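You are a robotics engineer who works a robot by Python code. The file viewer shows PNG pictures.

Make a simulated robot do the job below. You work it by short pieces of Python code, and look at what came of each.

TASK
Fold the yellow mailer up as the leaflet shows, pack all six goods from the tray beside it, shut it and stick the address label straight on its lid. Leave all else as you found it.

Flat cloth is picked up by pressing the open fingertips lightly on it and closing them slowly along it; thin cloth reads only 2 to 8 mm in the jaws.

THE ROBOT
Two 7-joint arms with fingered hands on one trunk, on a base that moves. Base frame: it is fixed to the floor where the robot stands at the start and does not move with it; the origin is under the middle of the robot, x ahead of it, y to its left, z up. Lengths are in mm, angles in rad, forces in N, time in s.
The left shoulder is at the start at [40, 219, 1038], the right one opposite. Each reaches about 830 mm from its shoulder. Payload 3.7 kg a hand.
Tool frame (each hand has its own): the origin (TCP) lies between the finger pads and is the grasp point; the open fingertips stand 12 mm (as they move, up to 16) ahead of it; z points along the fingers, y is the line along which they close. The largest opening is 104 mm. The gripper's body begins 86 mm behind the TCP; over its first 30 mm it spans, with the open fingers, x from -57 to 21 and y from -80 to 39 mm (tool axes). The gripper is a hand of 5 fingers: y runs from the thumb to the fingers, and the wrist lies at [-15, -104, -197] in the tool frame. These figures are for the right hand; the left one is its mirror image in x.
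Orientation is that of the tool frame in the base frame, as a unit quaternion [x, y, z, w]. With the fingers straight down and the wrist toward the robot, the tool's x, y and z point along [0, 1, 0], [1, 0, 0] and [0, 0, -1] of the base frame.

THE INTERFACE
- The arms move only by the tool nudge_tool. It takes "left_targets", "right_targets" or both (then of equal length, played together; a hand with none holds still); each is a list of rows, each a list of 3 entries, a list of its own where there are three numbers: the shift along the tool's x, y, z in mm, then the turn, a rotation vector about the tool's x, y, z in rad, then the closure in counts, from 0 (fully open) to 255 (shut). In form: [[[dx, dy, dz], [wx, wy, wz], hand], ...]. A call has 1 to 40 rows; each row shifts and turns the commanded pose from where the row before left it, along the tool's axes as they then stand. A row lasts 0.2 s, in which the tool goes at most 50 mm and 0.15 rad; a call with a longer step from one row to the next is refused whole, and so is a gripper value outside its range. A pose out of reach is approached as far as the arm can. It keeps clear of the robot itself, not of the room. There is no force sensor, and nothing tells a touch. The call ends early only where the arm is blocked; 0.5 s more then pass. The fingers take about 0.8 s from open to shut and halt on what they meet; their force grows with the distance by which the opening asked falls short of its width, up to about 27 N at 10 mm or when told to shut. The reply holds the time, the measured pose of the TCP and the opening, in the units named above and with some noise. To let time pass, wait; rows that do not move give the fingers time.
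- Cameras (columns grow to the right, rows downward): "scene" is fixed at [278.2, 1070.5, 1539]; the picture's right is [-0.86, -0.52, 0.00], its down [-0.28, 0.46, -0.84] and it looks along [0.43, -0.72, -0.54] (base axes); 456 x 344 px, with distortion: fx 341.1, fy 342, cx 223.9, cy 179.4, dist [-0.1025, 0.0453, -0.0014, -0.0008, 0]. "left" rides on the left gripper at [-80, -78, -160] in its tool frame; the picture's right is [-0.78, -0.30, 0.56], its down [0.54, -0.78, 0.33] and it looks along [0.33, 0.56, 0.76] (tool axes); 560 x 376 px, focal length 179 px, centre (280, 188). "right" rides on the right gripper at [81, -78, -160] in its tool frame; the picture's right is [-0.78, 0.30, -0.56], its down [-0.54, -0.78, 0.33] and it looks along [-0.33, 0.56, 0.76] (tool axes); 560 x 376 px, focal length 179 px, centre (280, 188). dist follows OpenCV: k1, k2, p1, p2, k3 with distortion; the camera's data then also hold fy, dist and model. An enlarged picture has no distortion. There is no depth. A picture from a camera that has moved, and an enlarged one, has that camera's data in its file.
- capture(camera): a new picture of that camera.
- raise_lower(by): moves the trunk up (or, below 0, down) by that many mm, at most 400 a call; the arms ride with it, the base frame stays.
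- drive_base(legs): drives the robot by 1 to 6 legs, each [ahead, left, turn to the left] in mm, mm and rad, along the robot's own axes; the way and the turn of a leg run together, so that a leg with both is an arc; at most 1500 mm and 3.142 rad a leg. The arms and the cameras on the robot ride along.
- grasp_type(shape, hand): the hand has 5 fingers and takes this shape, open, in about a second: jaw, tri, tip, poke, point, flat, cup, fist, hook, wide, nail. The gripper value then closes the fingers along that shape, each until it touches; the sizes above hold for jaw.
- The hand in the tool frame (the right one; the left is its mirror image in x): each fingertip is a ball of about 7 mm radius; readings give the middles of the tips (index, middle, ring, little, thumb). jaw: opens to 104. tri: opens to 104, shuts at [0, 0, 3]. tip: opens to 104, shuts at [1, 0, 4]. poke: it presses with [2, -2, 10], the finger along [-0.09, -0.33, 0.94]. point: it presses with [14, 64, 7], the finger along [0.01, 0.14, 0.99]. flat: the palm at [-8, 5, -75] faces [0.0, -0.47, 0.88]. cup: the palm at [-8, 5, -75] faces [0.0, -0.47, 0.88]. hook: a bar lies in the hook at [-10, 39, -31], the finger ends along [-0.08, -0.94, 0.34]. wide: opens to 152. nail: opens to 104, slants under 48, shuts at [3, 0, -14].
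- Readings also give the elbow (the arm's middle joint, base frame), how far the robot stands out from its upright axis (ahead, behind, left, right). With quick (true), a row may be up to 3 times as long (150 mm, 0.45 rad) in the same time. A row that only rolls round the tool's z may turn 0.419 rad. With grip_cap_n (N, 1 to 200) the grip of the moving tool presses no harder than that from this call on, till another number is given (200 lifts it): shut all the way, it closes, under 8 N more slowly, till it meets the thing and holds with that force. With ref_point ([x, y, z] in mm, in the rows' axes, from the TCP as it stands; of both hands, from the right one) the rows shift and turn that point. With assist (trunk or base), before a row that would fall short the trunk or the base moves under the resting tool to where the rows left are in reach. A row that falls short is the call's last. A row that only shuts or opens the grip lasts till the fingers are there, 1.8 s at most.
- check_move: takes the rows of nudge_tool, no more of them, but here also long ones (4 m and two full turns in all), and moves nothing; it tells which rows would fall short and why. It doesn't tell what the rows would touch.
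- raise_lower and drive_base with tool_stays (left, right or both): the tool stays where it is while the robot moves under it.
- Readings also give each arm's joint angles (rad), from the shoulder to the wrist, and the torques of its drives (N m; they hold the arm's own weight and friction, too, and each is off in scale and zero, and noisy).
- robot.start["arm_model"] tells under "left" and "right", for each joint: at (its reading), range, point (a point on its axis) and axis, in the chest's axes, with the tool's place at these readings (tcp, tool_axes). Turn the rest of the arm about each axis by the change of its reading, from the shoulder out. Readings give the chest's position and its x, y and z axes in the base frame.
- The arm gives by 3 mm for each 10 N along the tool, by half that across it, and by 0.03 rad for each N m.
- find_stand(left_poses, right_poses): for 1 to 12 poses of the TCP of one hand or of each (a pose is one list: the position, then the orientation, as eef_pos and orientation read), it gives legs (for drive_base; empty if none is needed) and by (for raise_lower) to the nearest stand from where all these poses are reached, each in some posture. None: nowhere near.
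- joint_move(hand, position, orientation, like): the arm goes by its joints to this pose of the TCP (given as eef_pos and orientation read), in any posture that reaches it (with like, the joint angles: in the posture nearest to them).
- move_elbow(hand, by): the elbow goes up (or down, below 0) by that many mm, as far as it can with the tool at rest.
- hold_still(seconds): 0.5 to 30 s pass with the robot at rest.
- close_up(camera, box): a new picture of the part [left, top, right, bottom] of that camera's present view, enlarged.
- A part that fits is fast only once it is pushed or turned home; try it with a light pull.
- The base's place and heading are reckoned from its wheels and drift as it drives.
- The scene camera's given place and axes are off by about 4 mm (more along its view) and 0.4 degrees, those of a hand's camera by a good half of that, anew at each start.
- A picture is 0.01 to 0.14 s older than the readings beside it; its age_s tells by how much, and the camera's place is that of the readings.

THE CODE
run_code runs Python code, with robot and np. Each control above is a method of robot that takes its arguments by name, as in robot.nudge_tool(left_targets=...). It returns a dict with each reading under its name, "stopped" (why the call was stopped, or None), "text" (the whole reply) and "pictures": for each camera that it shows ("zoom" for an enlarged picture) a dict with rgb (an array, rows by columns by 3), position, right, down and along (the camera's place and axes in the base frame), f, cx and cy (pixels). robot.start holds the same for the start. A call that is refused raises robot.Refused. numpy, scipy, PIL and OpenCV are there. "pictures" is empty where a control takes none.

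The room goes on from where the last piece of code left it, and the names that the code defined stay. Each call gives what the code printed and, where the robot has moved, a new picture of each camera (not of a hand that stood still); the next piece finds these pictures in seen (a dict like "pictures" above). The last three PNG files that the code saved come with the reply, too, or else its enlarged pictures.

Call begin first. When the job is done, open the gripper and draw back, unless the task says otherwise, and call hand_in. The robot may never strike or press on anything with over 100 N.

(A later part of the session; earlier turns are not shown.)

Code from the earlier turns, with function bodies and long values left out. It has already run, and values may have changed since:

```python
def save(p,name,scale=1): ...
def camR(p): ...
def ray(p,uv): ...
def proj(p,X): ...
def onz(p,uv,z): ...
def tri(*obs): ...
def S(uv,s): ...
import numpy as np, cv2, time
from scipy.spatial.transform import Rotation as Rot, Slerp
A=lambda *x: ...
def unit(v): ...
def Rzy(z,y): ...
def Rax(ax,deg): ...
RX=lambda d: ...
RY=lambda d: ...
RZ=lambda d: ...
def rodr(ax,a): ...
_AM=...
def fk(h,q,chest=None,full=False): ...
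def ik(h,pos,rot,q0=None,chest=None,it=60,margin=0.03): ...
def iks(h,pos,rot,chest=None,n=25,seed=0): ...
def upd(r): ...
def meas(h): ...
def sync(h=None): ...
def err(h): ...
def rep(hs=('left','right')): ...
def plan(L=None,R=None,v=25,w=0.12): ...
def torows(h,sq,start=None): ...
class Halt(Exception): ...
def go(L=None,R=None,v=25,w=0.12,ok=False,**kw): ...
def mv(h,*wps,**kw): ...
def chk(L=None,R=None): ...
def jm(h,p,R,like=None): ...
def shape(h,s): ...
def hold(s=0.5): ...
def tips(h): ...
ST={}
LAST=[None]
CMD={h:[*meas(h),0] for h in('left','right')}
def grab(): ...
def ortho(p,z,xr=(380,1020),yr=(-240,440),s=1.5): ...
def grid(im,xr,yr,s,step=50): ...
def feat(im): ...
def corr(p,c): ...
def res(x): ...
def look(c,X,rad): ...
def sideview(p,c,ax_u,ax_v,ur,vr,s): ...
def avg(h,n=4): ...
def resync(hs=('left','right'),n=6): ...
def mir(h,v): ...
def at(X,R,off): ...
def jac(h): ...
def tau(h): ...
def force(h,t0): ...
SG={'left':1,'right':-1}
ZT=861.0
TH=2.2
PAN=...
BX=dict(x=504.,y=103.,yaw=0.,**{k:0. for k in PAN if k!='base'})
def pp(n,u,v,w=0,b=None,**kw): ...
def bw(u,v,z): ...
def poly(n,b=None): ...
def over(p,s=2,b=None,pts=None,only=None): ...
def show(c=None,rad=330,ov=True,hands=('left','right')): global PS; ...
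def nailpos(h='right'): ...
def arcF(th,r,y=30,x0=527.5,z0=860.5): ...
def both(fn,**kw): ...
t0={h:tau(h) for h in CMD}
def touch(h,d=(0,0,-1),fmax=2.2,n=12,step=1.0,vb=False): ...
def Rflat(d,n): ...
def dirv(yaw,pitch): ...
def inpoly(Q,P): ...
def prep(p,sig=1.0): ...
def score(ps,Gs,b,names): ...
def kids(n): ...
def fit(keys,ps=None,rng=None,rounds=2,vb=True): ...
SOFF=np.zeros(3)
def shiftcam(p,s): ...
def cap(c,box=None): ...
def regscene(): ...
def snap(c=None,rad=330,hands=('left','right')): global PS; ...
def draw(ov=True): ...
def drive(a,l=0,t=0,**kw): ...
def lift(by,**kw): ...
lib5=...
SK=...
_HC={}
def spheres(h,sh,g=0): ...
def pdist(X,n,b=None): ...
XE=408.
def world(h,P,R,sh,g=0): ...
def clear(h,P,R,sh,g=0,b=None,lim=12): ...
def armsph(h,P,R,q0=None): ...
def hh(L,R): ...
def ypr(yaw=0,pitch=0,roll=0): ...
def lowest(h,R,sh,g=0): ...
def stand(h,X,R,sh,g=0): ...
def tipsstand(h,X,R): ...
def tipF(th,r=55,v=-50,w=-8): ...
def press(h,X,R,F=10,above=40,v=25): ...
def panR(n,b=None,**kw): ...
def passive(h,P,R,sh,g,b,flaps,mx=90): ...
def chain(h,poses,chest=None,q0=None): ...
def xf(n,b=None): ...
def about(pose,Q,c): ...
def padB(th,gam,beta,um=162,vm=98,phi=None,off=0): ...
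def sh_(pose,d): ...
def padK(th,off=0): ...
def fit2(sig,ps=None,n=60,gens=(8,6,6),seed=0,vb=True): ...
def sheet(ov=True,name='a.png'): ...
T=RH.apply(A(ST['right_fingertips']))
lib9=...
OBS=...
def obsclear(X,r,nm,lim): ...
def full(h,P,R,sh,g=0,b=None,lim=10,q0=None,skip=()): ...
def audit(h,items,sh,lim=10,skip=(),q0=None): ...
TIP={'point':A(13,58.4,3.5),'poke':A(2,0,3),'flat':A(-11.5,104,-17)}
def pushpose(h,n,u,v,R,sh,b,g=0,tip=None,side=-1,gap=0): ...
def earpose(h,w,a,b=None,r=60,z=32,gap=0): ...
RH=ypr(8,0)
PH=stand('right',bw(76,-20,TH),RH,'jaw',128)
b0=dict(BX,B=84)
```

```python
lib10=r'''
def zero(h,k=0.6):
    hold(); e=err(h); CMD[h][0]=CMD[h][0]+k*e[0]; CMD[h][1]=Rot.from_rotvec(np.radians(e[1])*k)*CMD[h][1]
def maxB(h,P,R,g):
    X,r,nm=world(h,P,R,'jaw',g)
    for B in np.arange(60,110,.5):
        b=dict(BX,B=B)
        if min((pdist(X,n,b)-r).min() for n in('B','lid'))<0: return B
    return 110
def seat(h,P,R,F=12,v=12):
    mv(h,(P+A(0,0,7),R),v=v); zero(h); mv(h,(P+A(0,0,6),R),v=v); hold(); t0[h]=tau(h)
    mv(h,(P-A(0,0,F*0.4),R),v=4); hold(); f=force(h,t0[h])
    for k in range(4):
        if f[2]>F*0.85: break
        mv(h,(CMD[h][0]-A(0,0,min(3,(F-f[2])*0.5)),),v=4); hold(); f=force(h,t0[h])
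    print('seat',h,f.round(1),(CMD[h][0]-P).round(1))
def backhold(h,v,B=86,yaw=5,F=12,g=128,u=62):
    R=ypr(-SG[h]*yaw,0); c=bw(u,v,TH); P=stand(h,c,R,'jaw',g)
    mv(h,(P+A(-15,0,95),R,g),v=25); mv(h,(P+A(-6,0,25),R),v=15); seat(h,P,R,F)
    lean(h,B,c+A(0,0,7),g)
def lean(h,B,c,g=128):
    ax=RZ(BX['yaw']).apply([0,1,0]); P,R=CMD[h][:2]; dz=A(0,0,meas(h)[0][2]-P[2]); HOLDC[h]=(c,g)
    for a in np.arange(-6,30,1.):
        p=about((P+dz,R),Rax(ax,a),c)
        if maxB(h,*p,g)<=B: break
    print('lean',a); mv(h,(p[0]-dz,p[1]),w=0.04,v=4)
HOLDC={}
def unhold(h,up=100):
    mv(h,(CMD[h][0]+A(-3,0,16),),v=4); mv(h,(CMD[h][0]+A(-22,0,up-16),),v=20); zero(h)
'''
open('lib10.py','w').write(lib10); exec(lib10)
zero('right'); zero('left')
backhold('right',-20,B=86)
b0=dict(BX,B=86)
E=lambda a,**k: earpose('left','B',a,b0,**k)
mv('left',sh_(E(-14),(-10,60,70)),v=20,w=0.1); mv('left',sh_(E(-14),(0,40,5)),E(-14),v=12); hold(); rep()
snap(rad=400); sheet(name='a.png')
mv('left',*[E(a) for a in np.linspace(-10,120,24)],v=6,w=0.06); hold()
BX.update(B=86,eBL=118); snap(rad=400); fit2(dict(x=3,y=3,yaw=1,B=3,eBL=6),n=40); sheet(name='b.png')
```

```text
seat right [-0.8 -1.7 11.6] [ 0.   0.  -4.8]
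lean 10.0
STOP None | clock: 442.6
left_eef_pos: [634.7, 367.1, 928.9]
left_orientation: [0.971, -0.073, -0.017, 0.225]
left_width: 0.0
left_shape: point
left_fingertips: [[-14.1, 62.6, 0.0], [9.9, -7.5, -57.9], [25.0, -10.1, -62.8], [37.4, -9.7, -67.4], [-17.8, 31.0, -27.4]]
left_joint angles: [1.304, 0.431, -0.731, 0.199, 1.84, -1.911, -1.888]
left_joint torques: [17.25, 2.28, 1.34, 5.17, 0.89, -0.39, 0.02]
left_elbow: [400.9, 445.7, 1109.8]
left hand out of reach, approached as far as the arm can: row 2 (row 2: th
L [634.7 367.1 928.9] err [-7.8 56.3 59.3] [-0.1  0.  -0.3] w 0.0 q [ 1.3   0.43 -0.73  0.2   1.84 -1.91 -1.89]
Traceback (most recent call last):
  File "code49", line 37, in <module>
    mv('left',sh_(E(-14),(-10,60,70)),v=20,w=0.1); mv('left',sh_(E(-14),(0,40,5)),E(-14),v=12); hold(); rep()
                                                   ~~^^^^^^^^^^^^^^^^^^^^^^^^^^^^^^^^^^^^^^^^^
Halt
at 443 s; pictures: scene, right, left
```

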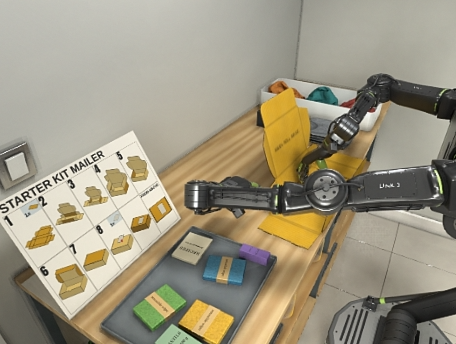

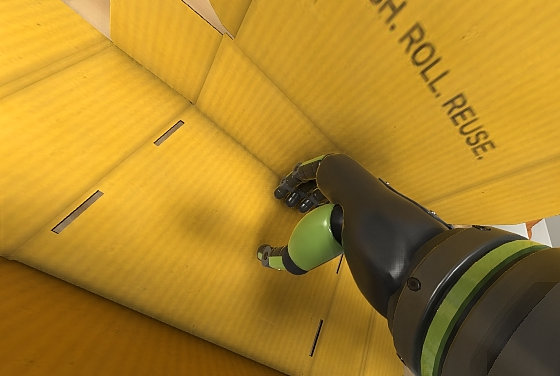

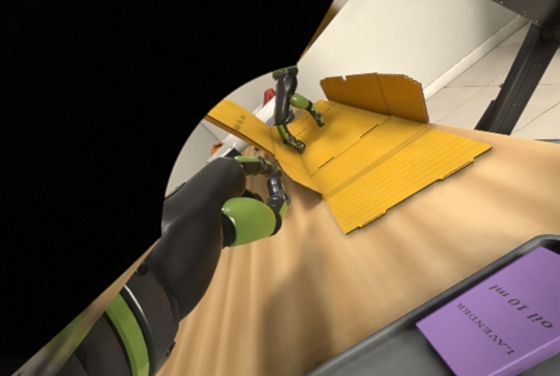

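```python
print(LAST[0]['text'][380:1200])
snap(rad=400,hands=('right',)); BX['B']=78; fit2(dict(x=3,y=3,yaw=1,B=6,lid=3,eBL=6),n=40); sheet(name='a.png'); print(maxB('right',*meas('right'),128), tips('right'))
```

```text
.39, 0.02]
left_elbow: [400.9, 445.7, 1109.8]
left hand out of reach, approached as far as the arm can: row 2 (row 2: the arm is stretched; short by 12.0 mm and 0.0 rad)
right_eef_pos: [526.1, 69.4, 879.7]
right_orientation: [0.693, 0.716, -0.052, -0.062]
right_width: 52.0
right_shape: jaw
right_fingertips: [[6.9, 34.0, 3.7], [-11.5, 32.7, 4.0], [-27.4, 33.3, -0.5], [-42.4, 35.7, -11.8], [0.3, -34.0, 2.0]]
right_joint angles: [1.52, 0.457, -1.775, 1.925, 0.949, -1.328, 1.571]
right_joint torques: [11.47, 0.4, 2.85, 1.26, 0.5, -0.05, 0.05]
right_elbow: [409.3, -236.0, 1152.2]
left joints allow a turn about the tool's z of: [0.0, -4.189]
trunk travel left (down, up): [-408.0, 63.0]
robot x, y, heading: [74.8, 102.1, 0.007]
stands out: [651.0, 338.0, 492.0, 405.0]
chest position: [78.6, 104.6, 1169.3]
chest axes
{'x': 496.7, 'y': 79.3, 'yaw': -3.0, 'B': 71.5, 'lid': -1.1, 'eBL': 4.1}
86.5 [[558.829  77.479 870.707]
 [558.073  59.051 870.312]
 [559.887  43.129 874.391]
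 [564.542  28.09  884.907]
 [492.229  68.582 883.188]]
at 443 s; pictures: a.png
```

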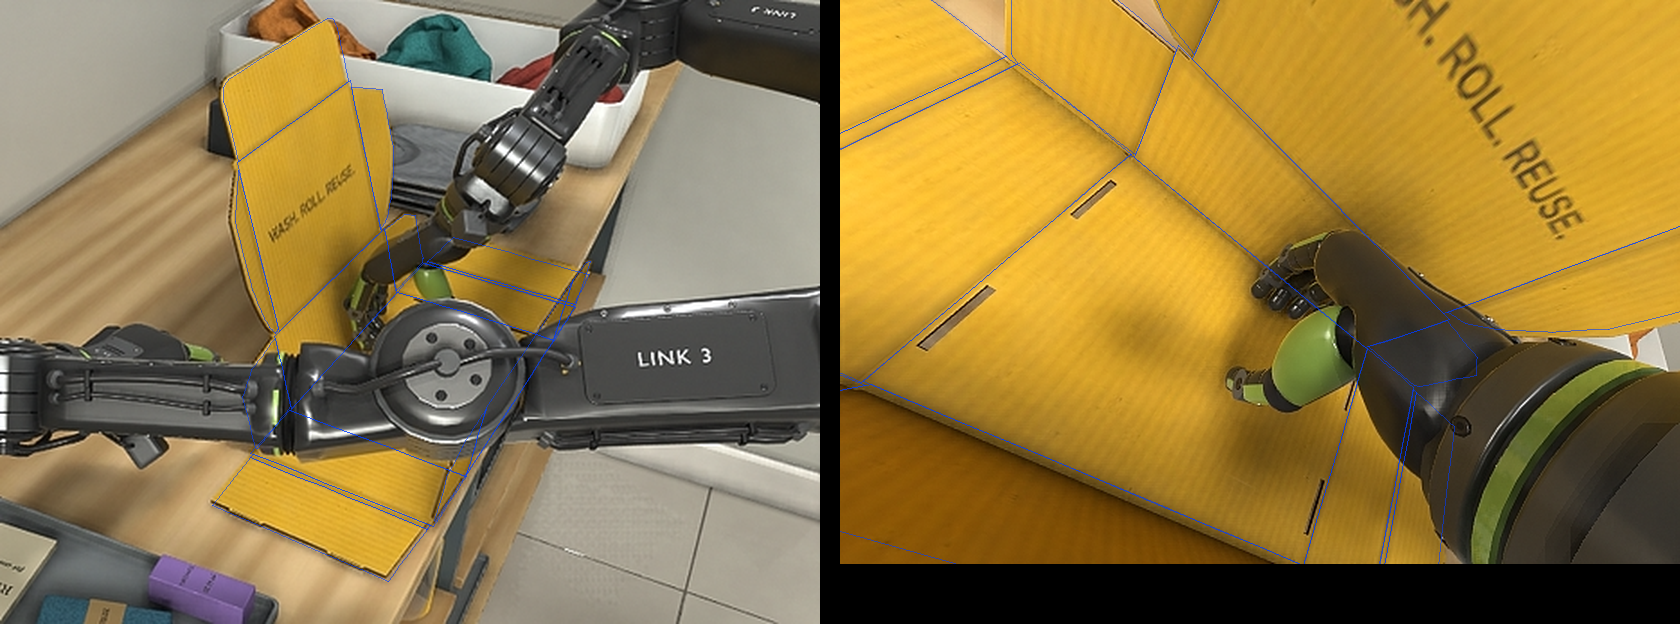

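```python
c,g=HOLDC['right']; ax=RZ(BX['yaw']).apply([0,1,0])
def relean(h,da):
    c,g=HOLDC[h]; ax=RZ(BX['yaw']).apply([0,1,0]); dz=A(0,0,meas(h)[0][2]-CMD[h][0][2])
    p=about((CMD[h][0]+dz,CMD[h][1]),Rax(ax,da),c); mv(h,(p[0]-dz,p[1]),w=0.04,v=4); hold()
for da in (-5,-5):
    relean('right',da); snap(rad=400,hands=('right',)); BX['B']+=4; fit2(dict(B=6,lid=2),n=30); print(maxB('right',*meas('right'),128))
sheet(name='a.png')
```

```text
{'B': 72.2, 'lid': 2.6}
91.5
{'B': 71.8, 'lid': 3.2}
96.5
at 446 s; pictures: scene, right, a.png
```

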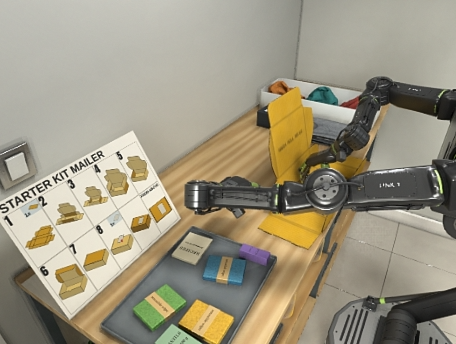

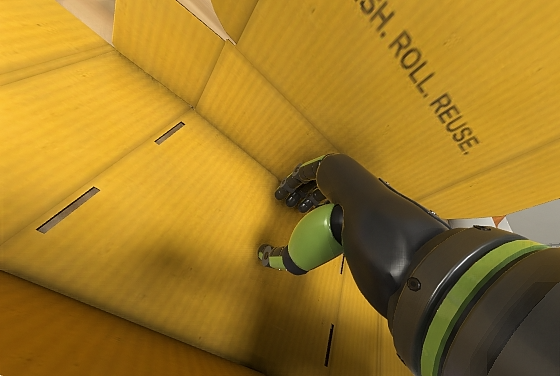

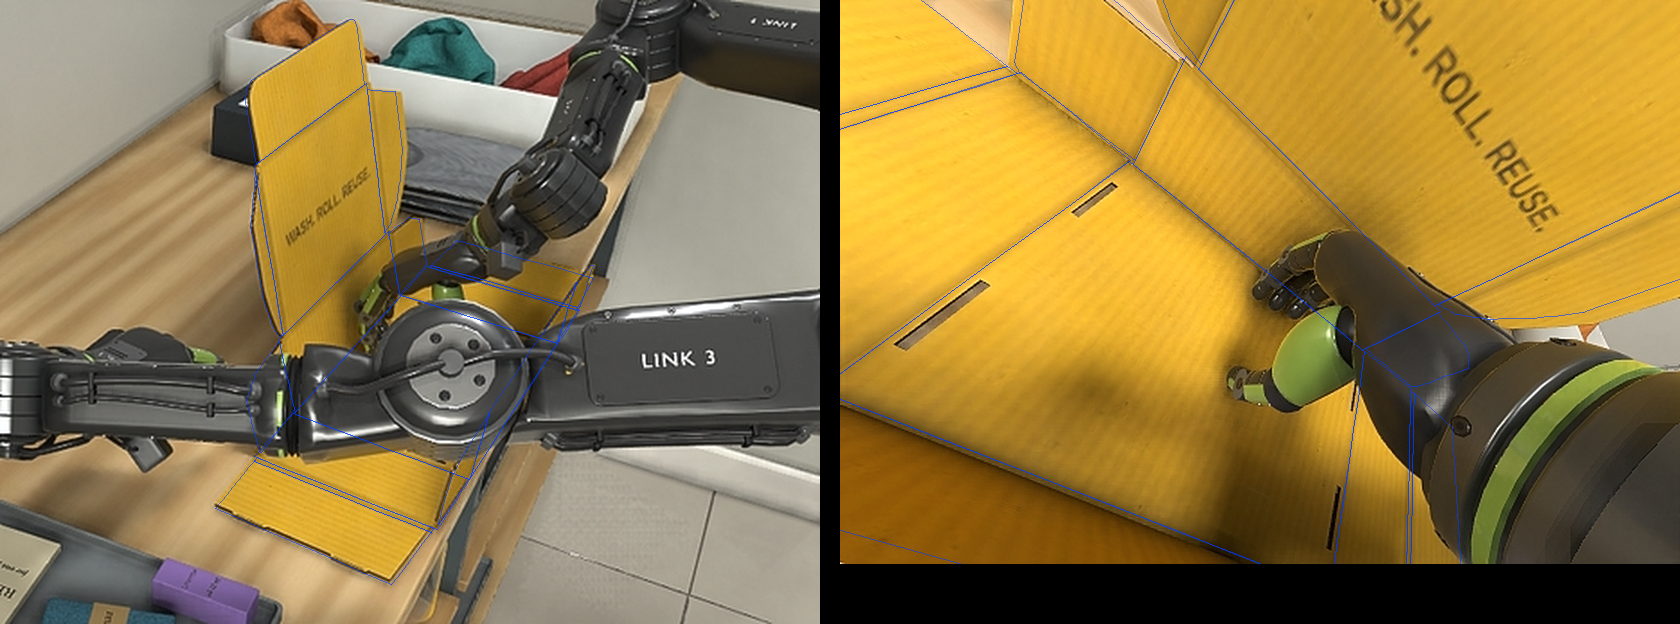

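```python
a=look('scene',bw(70,-20,60),70); over(a,2,pts=tips('right'),only=['B','lid']).save('a.png')
b=look('left',bw(60,0,60),110); over(b,2,pts=tips('right'),only=['B','lid']).save('b.png')
```

```text
at 446 s; pictures: a.png, b.png
```

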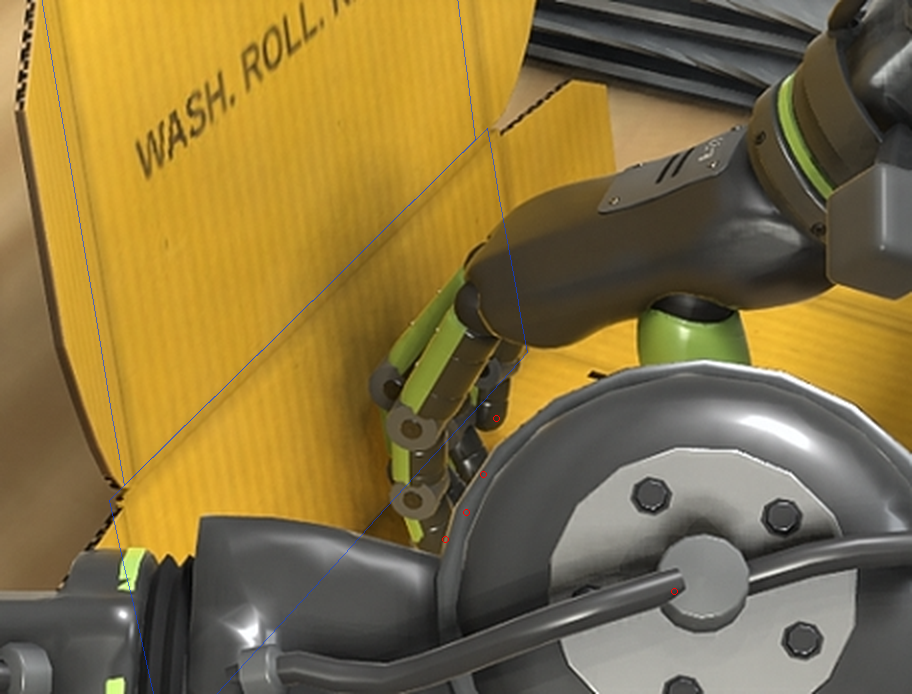

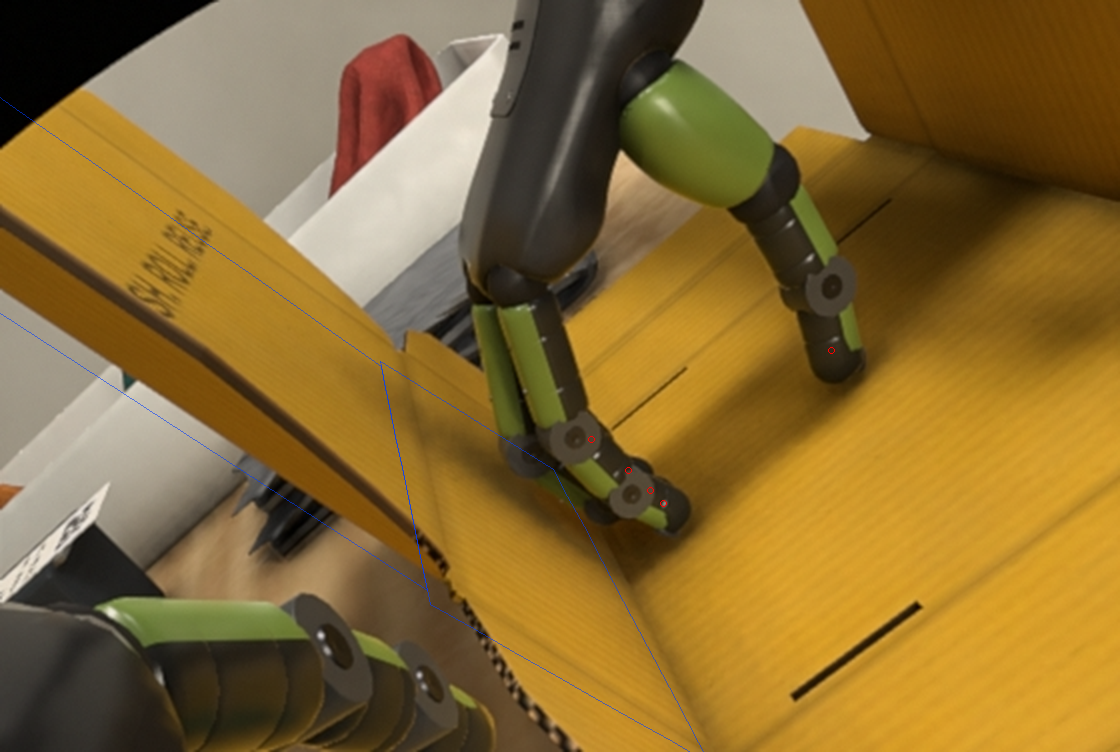

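```python
P,R=meas('right')
for k,(u,v) in {'midPIP':((387,385),(523,452)),'idxPIP':((412,428),(575,438)),'idxDIP':((413,497),(631,493)),'idxMCP':((470,300),(507,283))}.items():
    X,e=tri((a,S(u,2)),(b,S(v,2))); print(k,R.inv().apply(X-P).round(0),e,RZ(-BX['yaw']).apply(X-bw(0,0,0)).round(0))
for k,uv,x in(('thIP',(831,285),9),('thMCP',(768,180),4),('thCMC',(650,85),5),('midDIP',(600,508),-5)):
    o,d=ray(b,S(uv,2)); ol=R.inv().apply(o-P); dl=R.inv().apply(d); print(k,(ol+dl*(x-ol[0])/dl[0]).round(0))
for k,(u,v) in {'lid crease R':((492,135),(405,350)),'lid crease L':((122,487),(450,585))}.items():
    X,e=tri((a,S(u,2)),(b,S(v,2))); print(k,e,RZ(-BX['yaw']).apply(X-bw(0,0,0)).round(0))
```

```text
midPIP [ -1.  58. -37.] [2.0, 2.0] [85. -4. 52.]
idxPIP [ 16.  44. -35.] [2.3, 2.3] [70. 12. 50.]
idxDIP [ 15.  41. -11.] [2.5, 2.5] [67. 10. 25.]
idxMCP [ 15.  33. -81.] [2.6, 2.6] [59. 10. 95.]
thIP [  9. -42. -16.]
thMCP [  4. -44. -50.]
thCMC [  5. -31. -91.]
midDIP [-5. 49. -5.]
lid crease R [3.5, 3.5] [ 104. -122.   76.]
lid crease L [2.6, 2.6] [108. 126.  76.]
at 446 s; pictures: none, as the robot has not moved
```

```python
SK['jaw5']=[[(9,44,-35),(7,41,-11),(6,33,4)],[(-10,58,-38),(-11,50,-10),(-11,33,4)],[(-28,55,-41),(-28,48,-14),(-28,33,0)],[(-45,45,-50),(-44,44,-27),(-42,36,-12)],[(3,-44,-50),(1,-42,-16),(0,-34,2)]]
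SK['jaw1'][1]=[(-10,36,-31),(-11,20,-9),(-11,6,4)]; SK['jaw0'][1]=[(-10,62,-42),(-11,66,-15),(-11,59,4)]
src=lib5[lib5.index('def spheres'):lib5.index('def pdist')].replace("K=np.array(SK[sh],float) if sh in SK else np.array(SK[sh+'0'],float)*(1-g/255)+np.array(SK[sh+'1'],float)*g/255",
"K=skel(sh,g)")
def skel(sh,g):
    if sh in SK: return np.array(SK[sh],float)
    if sh=='jaw': a,b,s=('jaw0','jaw5',g/128) if g<128 else ('jaw5','jaw1',(g-128)/127)
    else: a,b,s=sh+'0',sh+'1',g/255
    return np.array(SK[a],float)*(1-s)+np.array(SK[b],float)*s
exec(src); _HC.clear()
BX.update(x=494.5,y=80,yaw=-3,B=75,lid=0,eBL=3)
def earpose(h,w,a,b=None,r=60,z=32,gap=0):
    s=SG[h]; n='e'+w+('L' if s>0 else 'R'); b=dict(BX if b is None else b,**{n:a})
    yaw=np.interp(a,[0,60,125],[-78,-78,-62]) if w=='B' else np.interp(a,[0,60,125],[-55,-65,-88])
    return pushpose(h,n,(86.5+z)*(1 if w=='B' else -1),s*(130.5+r),ypr(s*yaw,26),'point',b,gap=gap)
b0=dict(BX); E=lambda a,**k: earpose('left','B',a,b0,**k)
ok=audit('left',[('pre',*sh_(E(-10),(0,45,5)),0,b0)]+[(a,*E(a),0,dict(b0,eBL=max(a,3))) for a in (-10,10,30,60,90,110,125)],'point',lim=14,q0=A(1.2,.7,-1.1,1.2,1.3,-1.3,0))
print(CMD['left'][0],sh_(E(-10),(0,45,5))[0],hh((*E(125),'point',0),(*meas('right'),'jaw',128)))
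assert ok
mv('left',sh_(E(-10),(0,45,5)),E(-10),v=12,w=0.08); zero('left'); rep()
mv('left',*[E(a) for a in np.linspace(-10,60,14)],v=6,w=0.06); hold()
BX.update(eBL=58); snap(rad=400); fit2(dict(x=2,y=2,yaw=1,B=3,eBL=6),n=30); sheet(name='b.png')
```

```text
pre OK m0.58 el0.82 
-10 OK m0.69 el0.95 
10 OK m0.73 el1.13 eBL:0(index2)
30 OK m0.75 el1.30 eBL:0(index2)
60 OK m0.76 el1.47 eBL:0(index3)
90 OK m0.80 el1.72 eBL:0(index3)
110 OK m0.69 el1.83 eBL:0(index3)
125 OK m0.63 el1.88 eBL:0(index3)
[634.7 367.1 928.9] [635.803 358.946 866.82 ] (87, 'index3', 'index1')
L [634.9 313.9 862.8] err [-0.4 -0.   0.4] [ 0.  -0.1  0. ] w 0.0 q [ 0.87  0.62 -0.67  0.95  1.96 -1.37 -1.48]
R [523.9  69.4 875.7] err [1.2 1.9 6.3] [ 0.1 -0.3 -0.2] w 51.8 q [ 1.49  0.45 -1.82  2.03  0.72 -1.4   1.72]
{'x': 494.2, 'y': 78.9, 'yaw': -3.3, 'B': 79.3, 'eBL': 63.6}
at 454 s; pictures: scene, left, b.png
```

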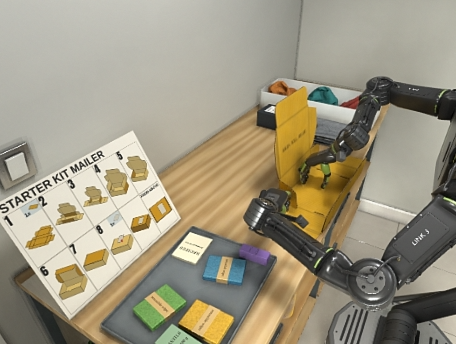

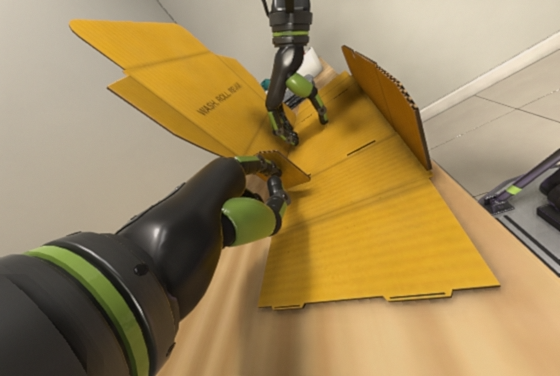

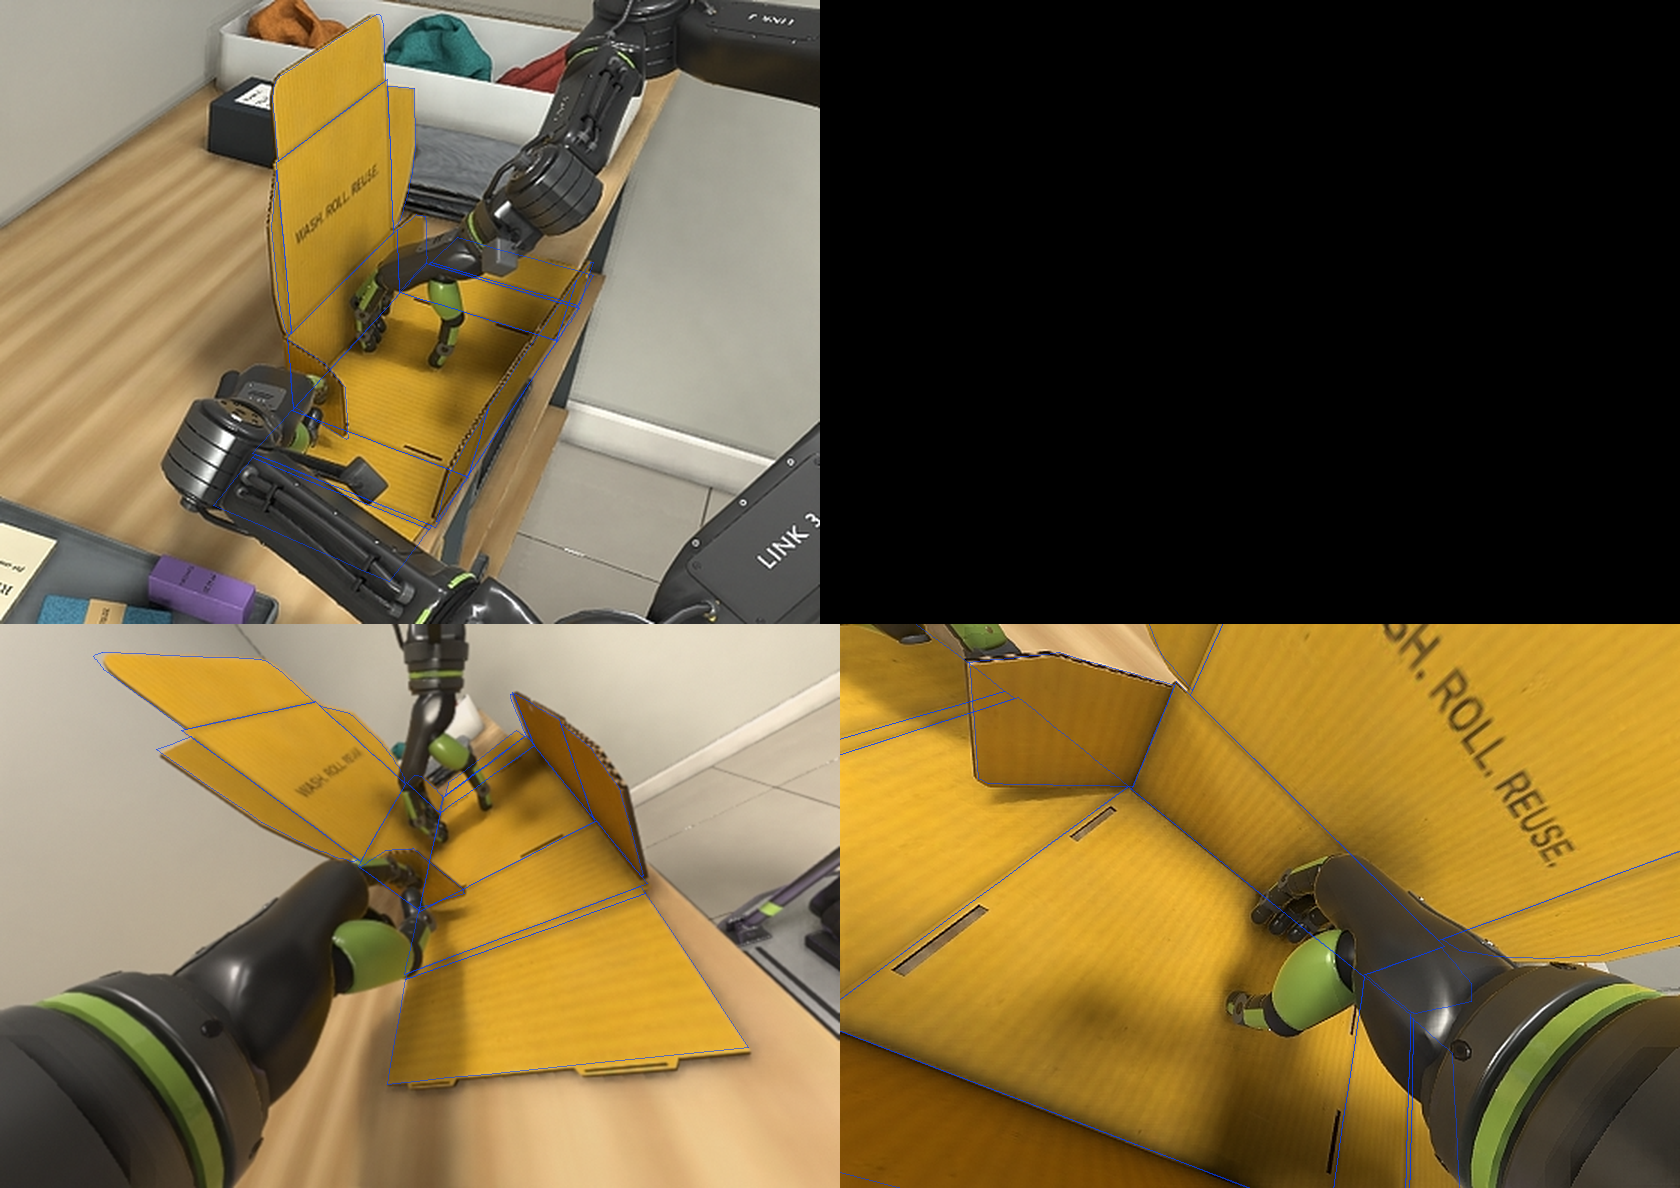

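```python
mv('left',*[E(a) for a in np.linspace(64,118,12)],v=6,w=0.06); hold()
BX.update(eBL=118); snap(rad=400); fit2(dict(B=3,eBL=6),n=24)
mv('left',*[E(a) for a in np.linspace(110,65,6)],sh_(E(65),(0,30,5)),v=10,w=0.08); hold()
BX.update(eBL=82); snap(rad=400); fit2(dict(x=2,y=2,yaw=1,B=3,eBL=6,F=3),n=30); sheet(name='b.png')
b0=dict(BX,F=85); EF=lambda a,**k: earpose('left','F',a,b0,**k)
ok=audit('left',[('pre',*sh_(EF(-12),(0,30,70)),0,b0)]+[(a,*EF(a),0,dict(b0,eFL=max(a,0))) for a in (-12,10,30,60,90,110,120)],'point',lim=14)
print(hh((*EF(120),'point',0),(*meas('right'),'jaw',128)),hh((*EF(0),'point',0),(*meas('right'),'jaw',128)))
```

```text
{'B': 79.1, 'eBL': 120.7}
{'x': 496.4, 'y': 75.7, 'yaw': -3.2, 'B': 78.8, 'eBL': 80.2, 'F': 85.0}
pre OK m0.03 el2.32 
-12 OK m0.03 el2.26 eFL:13(index3)
10 UNREACH 0.006 m0.03 el2.19 eFL:0(index3)
30 OK m0.03 el2.10 eFL:0(index3)
60 OK m0.03 el2.00 eFL:0(index3)
90 OK m0.03 el1.85 eFL:0(index3)
110 OK m0.03 el1.77 eFL:0(index3)
120 OK m0.03 el1.74 eFL:0(index3) eBL:7(ring1)
(97, 'palm', 'cam') (156, 'index2', 'cam')
at 461 s; pictures: scene, left, b.png
```

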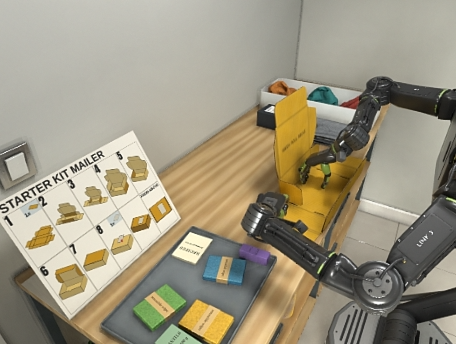

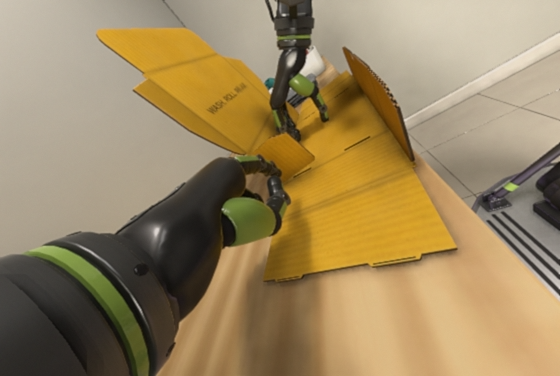

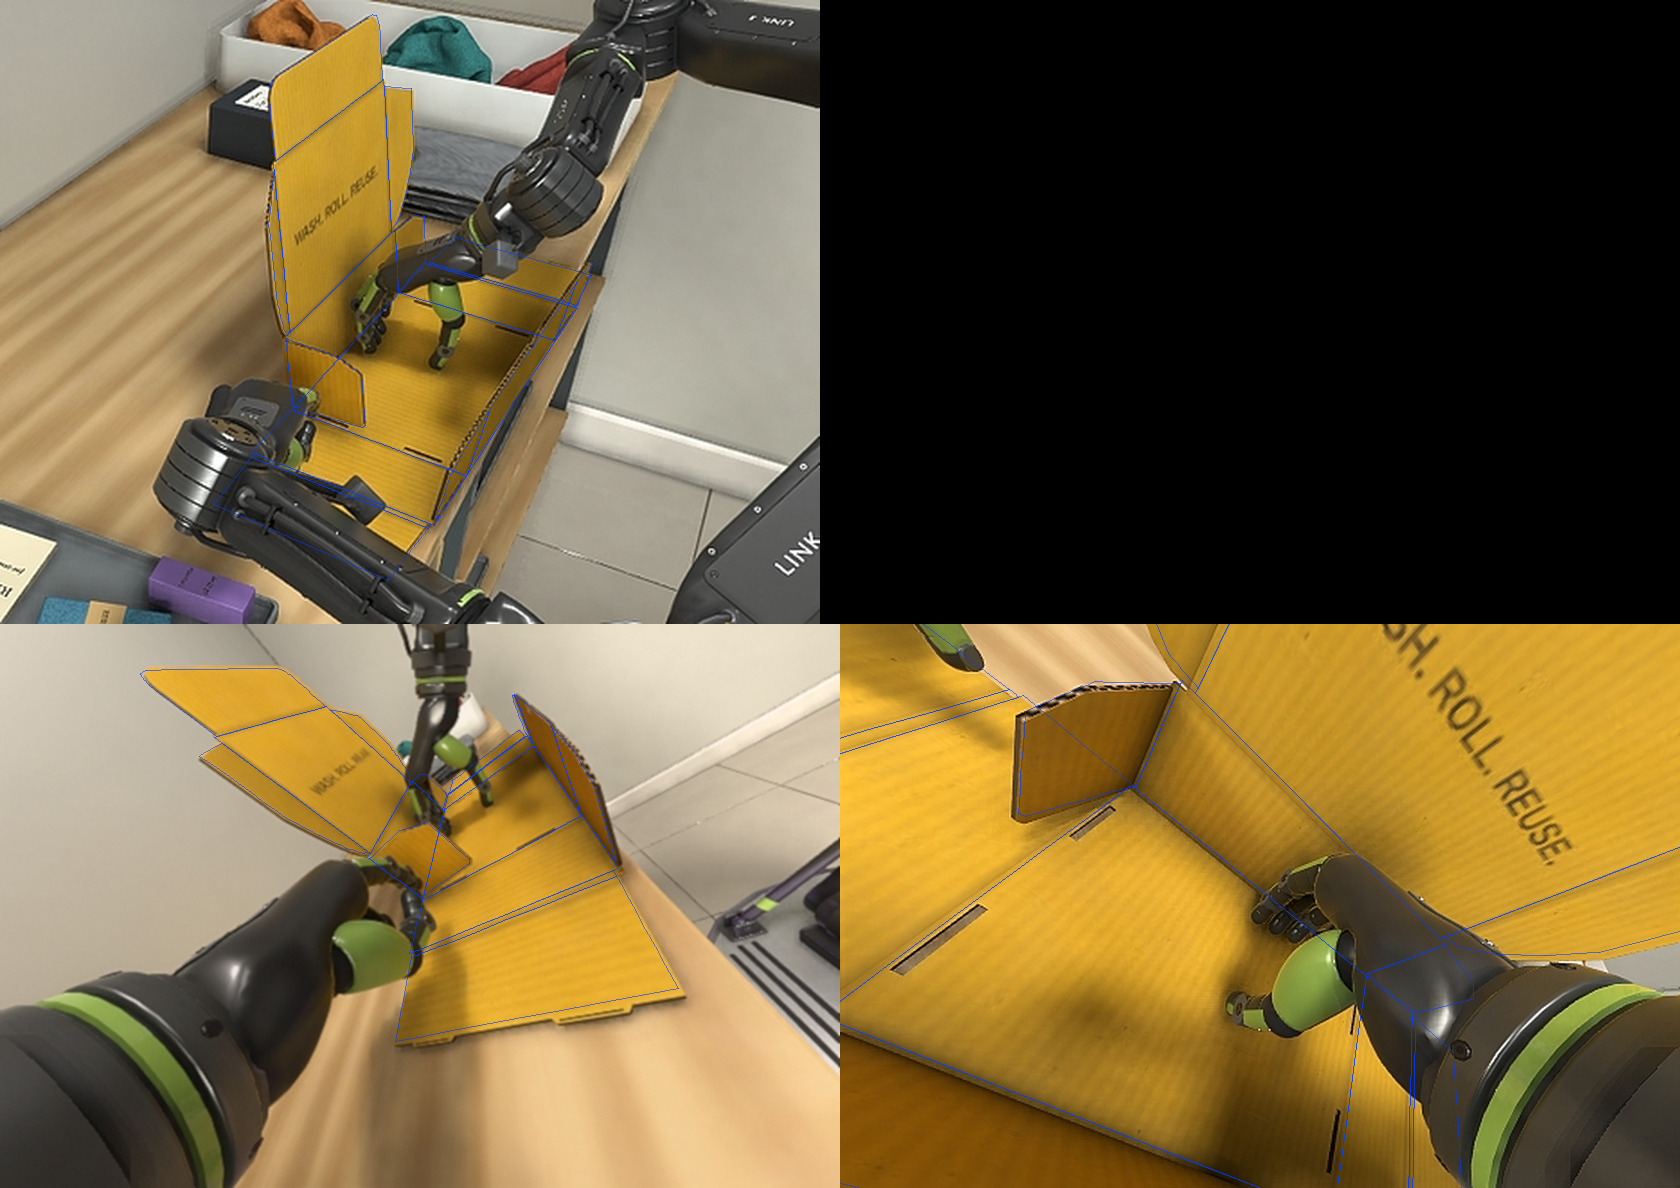

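```python
BX.update(x=495,y=78.5,yaw=-3.2,B=78,lid=0,eBL=80,F=85)
lib11=r'''
def path_audit(h,wps,sh,b=None,lim=12,skip=(),v=30,w=0.2,quiet=False):
    seq=plan(**{('L' if h=='left' else 'R'):wps},v=v,w=w)[h]; q=None; worst={}; emax=0; mm=9
    for P,R,g in seq:
        q,e,m,o=full(h,P,R,sh,g if sh in('jaw','tip') else 0,b,lim,q,skip); emax=max(emax,e); mm=min(mm,m)
        for k,x in o.items():
            if k not in worst or x[0]<worst[k][0]: worst[k]=x
    if not quiet: print(h,'path: ikerr %.3f margin %.2f'%(emax,mm),worst)
    return worst
def safe(h,wps,sh=None,mn=3,v=25,w=0.11,skip=(),**kw):
    sh=sh or ST[h+'_shape']; wv=path_audit(h,wps,sh,skip=skip)
    if any(x[0]<mn for x in wv.values()): raise Halt('too close')
    t=chk(**{('L' if h=='left' else 'R'):wps})
    if not t.startswith('every row'): print(t); raise Halt('reach')
    return mv(h,*wps,v=v,w=w,**kw)
def centerhold(h,u=0,v=10,yaw=20,F=12,g=128,pre=None):
    R=ypr(-SG[h]*yaw,0); P=bw(u,v,TH+11)
    safe(h,(pre or [])+[(P+A(-10,0,110),R,g),(P+A(0,0,25),R)]); seat(h,P,R,F)
'''
open('lib11.py','w').write(lib11); exec(lib11)
safe('left',[(CMD['left'][0]+A(-15,35,50),),(bw(0,260,150),ypr(-45,10))]); shape('left','jaw')
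unhold('right',110)
safe('right',[(bw(-10,-150,170),ypr(20,5)),(bw(0,-270,150),ypr(50,15))]); shape('right','point')
centerhold('left',0,20,yaw=25)
b0=dict(BX); E=lambda a,**k: earpose('right','B',a,b0,**k)
ok=audit('right',[('pre',*sh_(E(-10),(0,-45,5)),0,b0)]+[(a,*E(a),0,dict(b0,eBR=max(a,0))) for a in (-10,10,30,60,90,110,125)],'point',lim=14)
print(hh((*meas('left'),'jaw',128),(*E(125),'point',0)))
safe('right',[sh_(E(-10),(-30,-55,60)),sh_(E(-10),(0,-45,5))],v=18); zero('right')
snap(rad=400); fit2(dict(x=2,y=2,yaw=1,B=3,eBR=4),n=30); sheet(name='b.png')
```

```text
left path: ikerr 0.001 margin 0.41 {}
right path: ikerr 0.001 margin 0.09 {}
left path: ikerr 0.000 margin 0.26 {}
seat left [ 0.7 -0.7 11.5] [ 0.   0.  -6.7]
pre OK m0.03 el0.94 shirts:-9(thumb1)
-10 OK m0.04 el1.09 eBR:11(index1)
10 OK m0.06 el1.24 eBR:0(index2)
30 OK m0.08 el1.40 eBR:0(index2)
60 OK m0.10 el1.56 eBR:0(index3)
90 OK m0.15 el1.79 eBR:0(index3)
110 OK m0.20 el1.90 eBR:0(index3)
125 OK m0.25 el1.95 eBR:0(index3)
(81, 'index1', 'index3')
right path: ikerr 0.001 margin 0.03 {'shirts': (-9, 'thumb1')}
Traceback (most recent call last):
  File "code56", line 30, in <module>
    safe('right',[sh_(E(-10),(-30,-55,60)),sh_(E(-10),(0,-45,5))],v=18); zero('right')
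    ~~~~^^^^^^^^^^^^^^^^^^^^^^^^^^^^^^^^^^^^^^^^^^^^^^^^^^^^^^^^^^^^^^^
Halt: too close
at 482 s; pictures: scene, right, left
```

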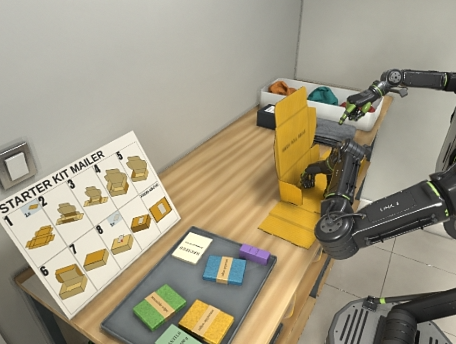

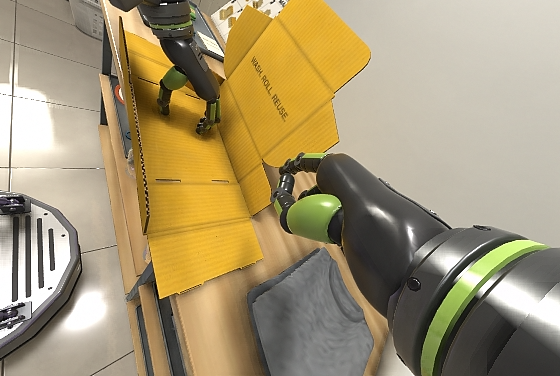

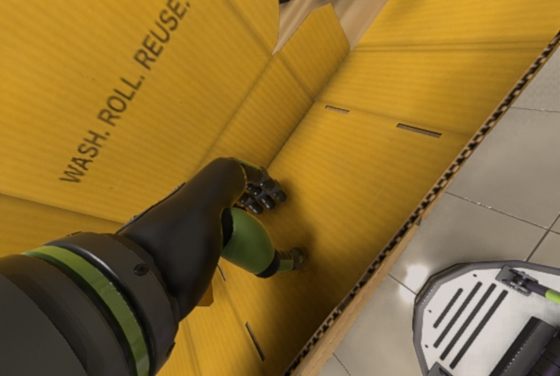

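```python
snap(rad=400); fit2(dict(x=2,y=2,yaw=1,B=3,eBR=4),n=30)
b0=dict(BX); E=lambda a,**k: earpose('right','B',a,b0,z=38,**k)
safe('right',[sh_(E(-10),(-30,-55,70)),sh_(E(-10),(0,-35,30)),sh_(E(-10),(0,-10,5))],v=18); zero('right'); rep(['right'])
ok=audit('right',[(a,*E(a),0,dict(b0,eBR=max(a,0))) for a in (-10,10,60,120)],'point',lim=14)
mv('right',*[E(a) for a in np.linspace(-10,120,26)],v=6,w=0.06); hold()
BX.update(eBR=120); snap(rad=400); fit2(dict(B=3,eBR=6),n=24); sheet(name='a.png')
mv('right',*[E(a) for a in np.linspace(110,65,6)],sh_(E(65),(0,-25,15)),v=10,w=0.08); hold()
BX.update(eBR=82); snap(rad=400); fit2(dict(x=2,y=2,yaw=1,B=3,eBR=6,F=3),n=30); sheet(name='b.png')
```

```text
{'x': 495.8, 'y': 78.6, 'yaw': -3.2, 'B': 79.6, 'eBR': 0.4}
right path: ikerr 0.000 margin 0.05 {'shirts': (19, 'thumb1')}
R [ 608.6 -179.9  876.4] err [ 0.2 -0.2  0. ] [-0.  -0.1 -0. ] w 95.8 q [ 1.07  0.97 -1.26  1.09  2.52 -1.14 -1.62]
-10 OK m0.34 el1.10 eBR:11(thumb3)
10 OK m0.33 el1.26 eBR:0(index2)
60 OK m0.33 el1.57 eBR:0(index3)
120 OK m0.57 el1.95 eBR:0(index3)
{'B': 87.3, 'eBR': 126.1}
{'x': 494.0, 'y': 80.3, 'yaw': -3.4, 'B': 85.3, 'eBR': 85.5, 'F': 83.9}
at 498 s; pictures: scene, right, a.png, b.png
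```

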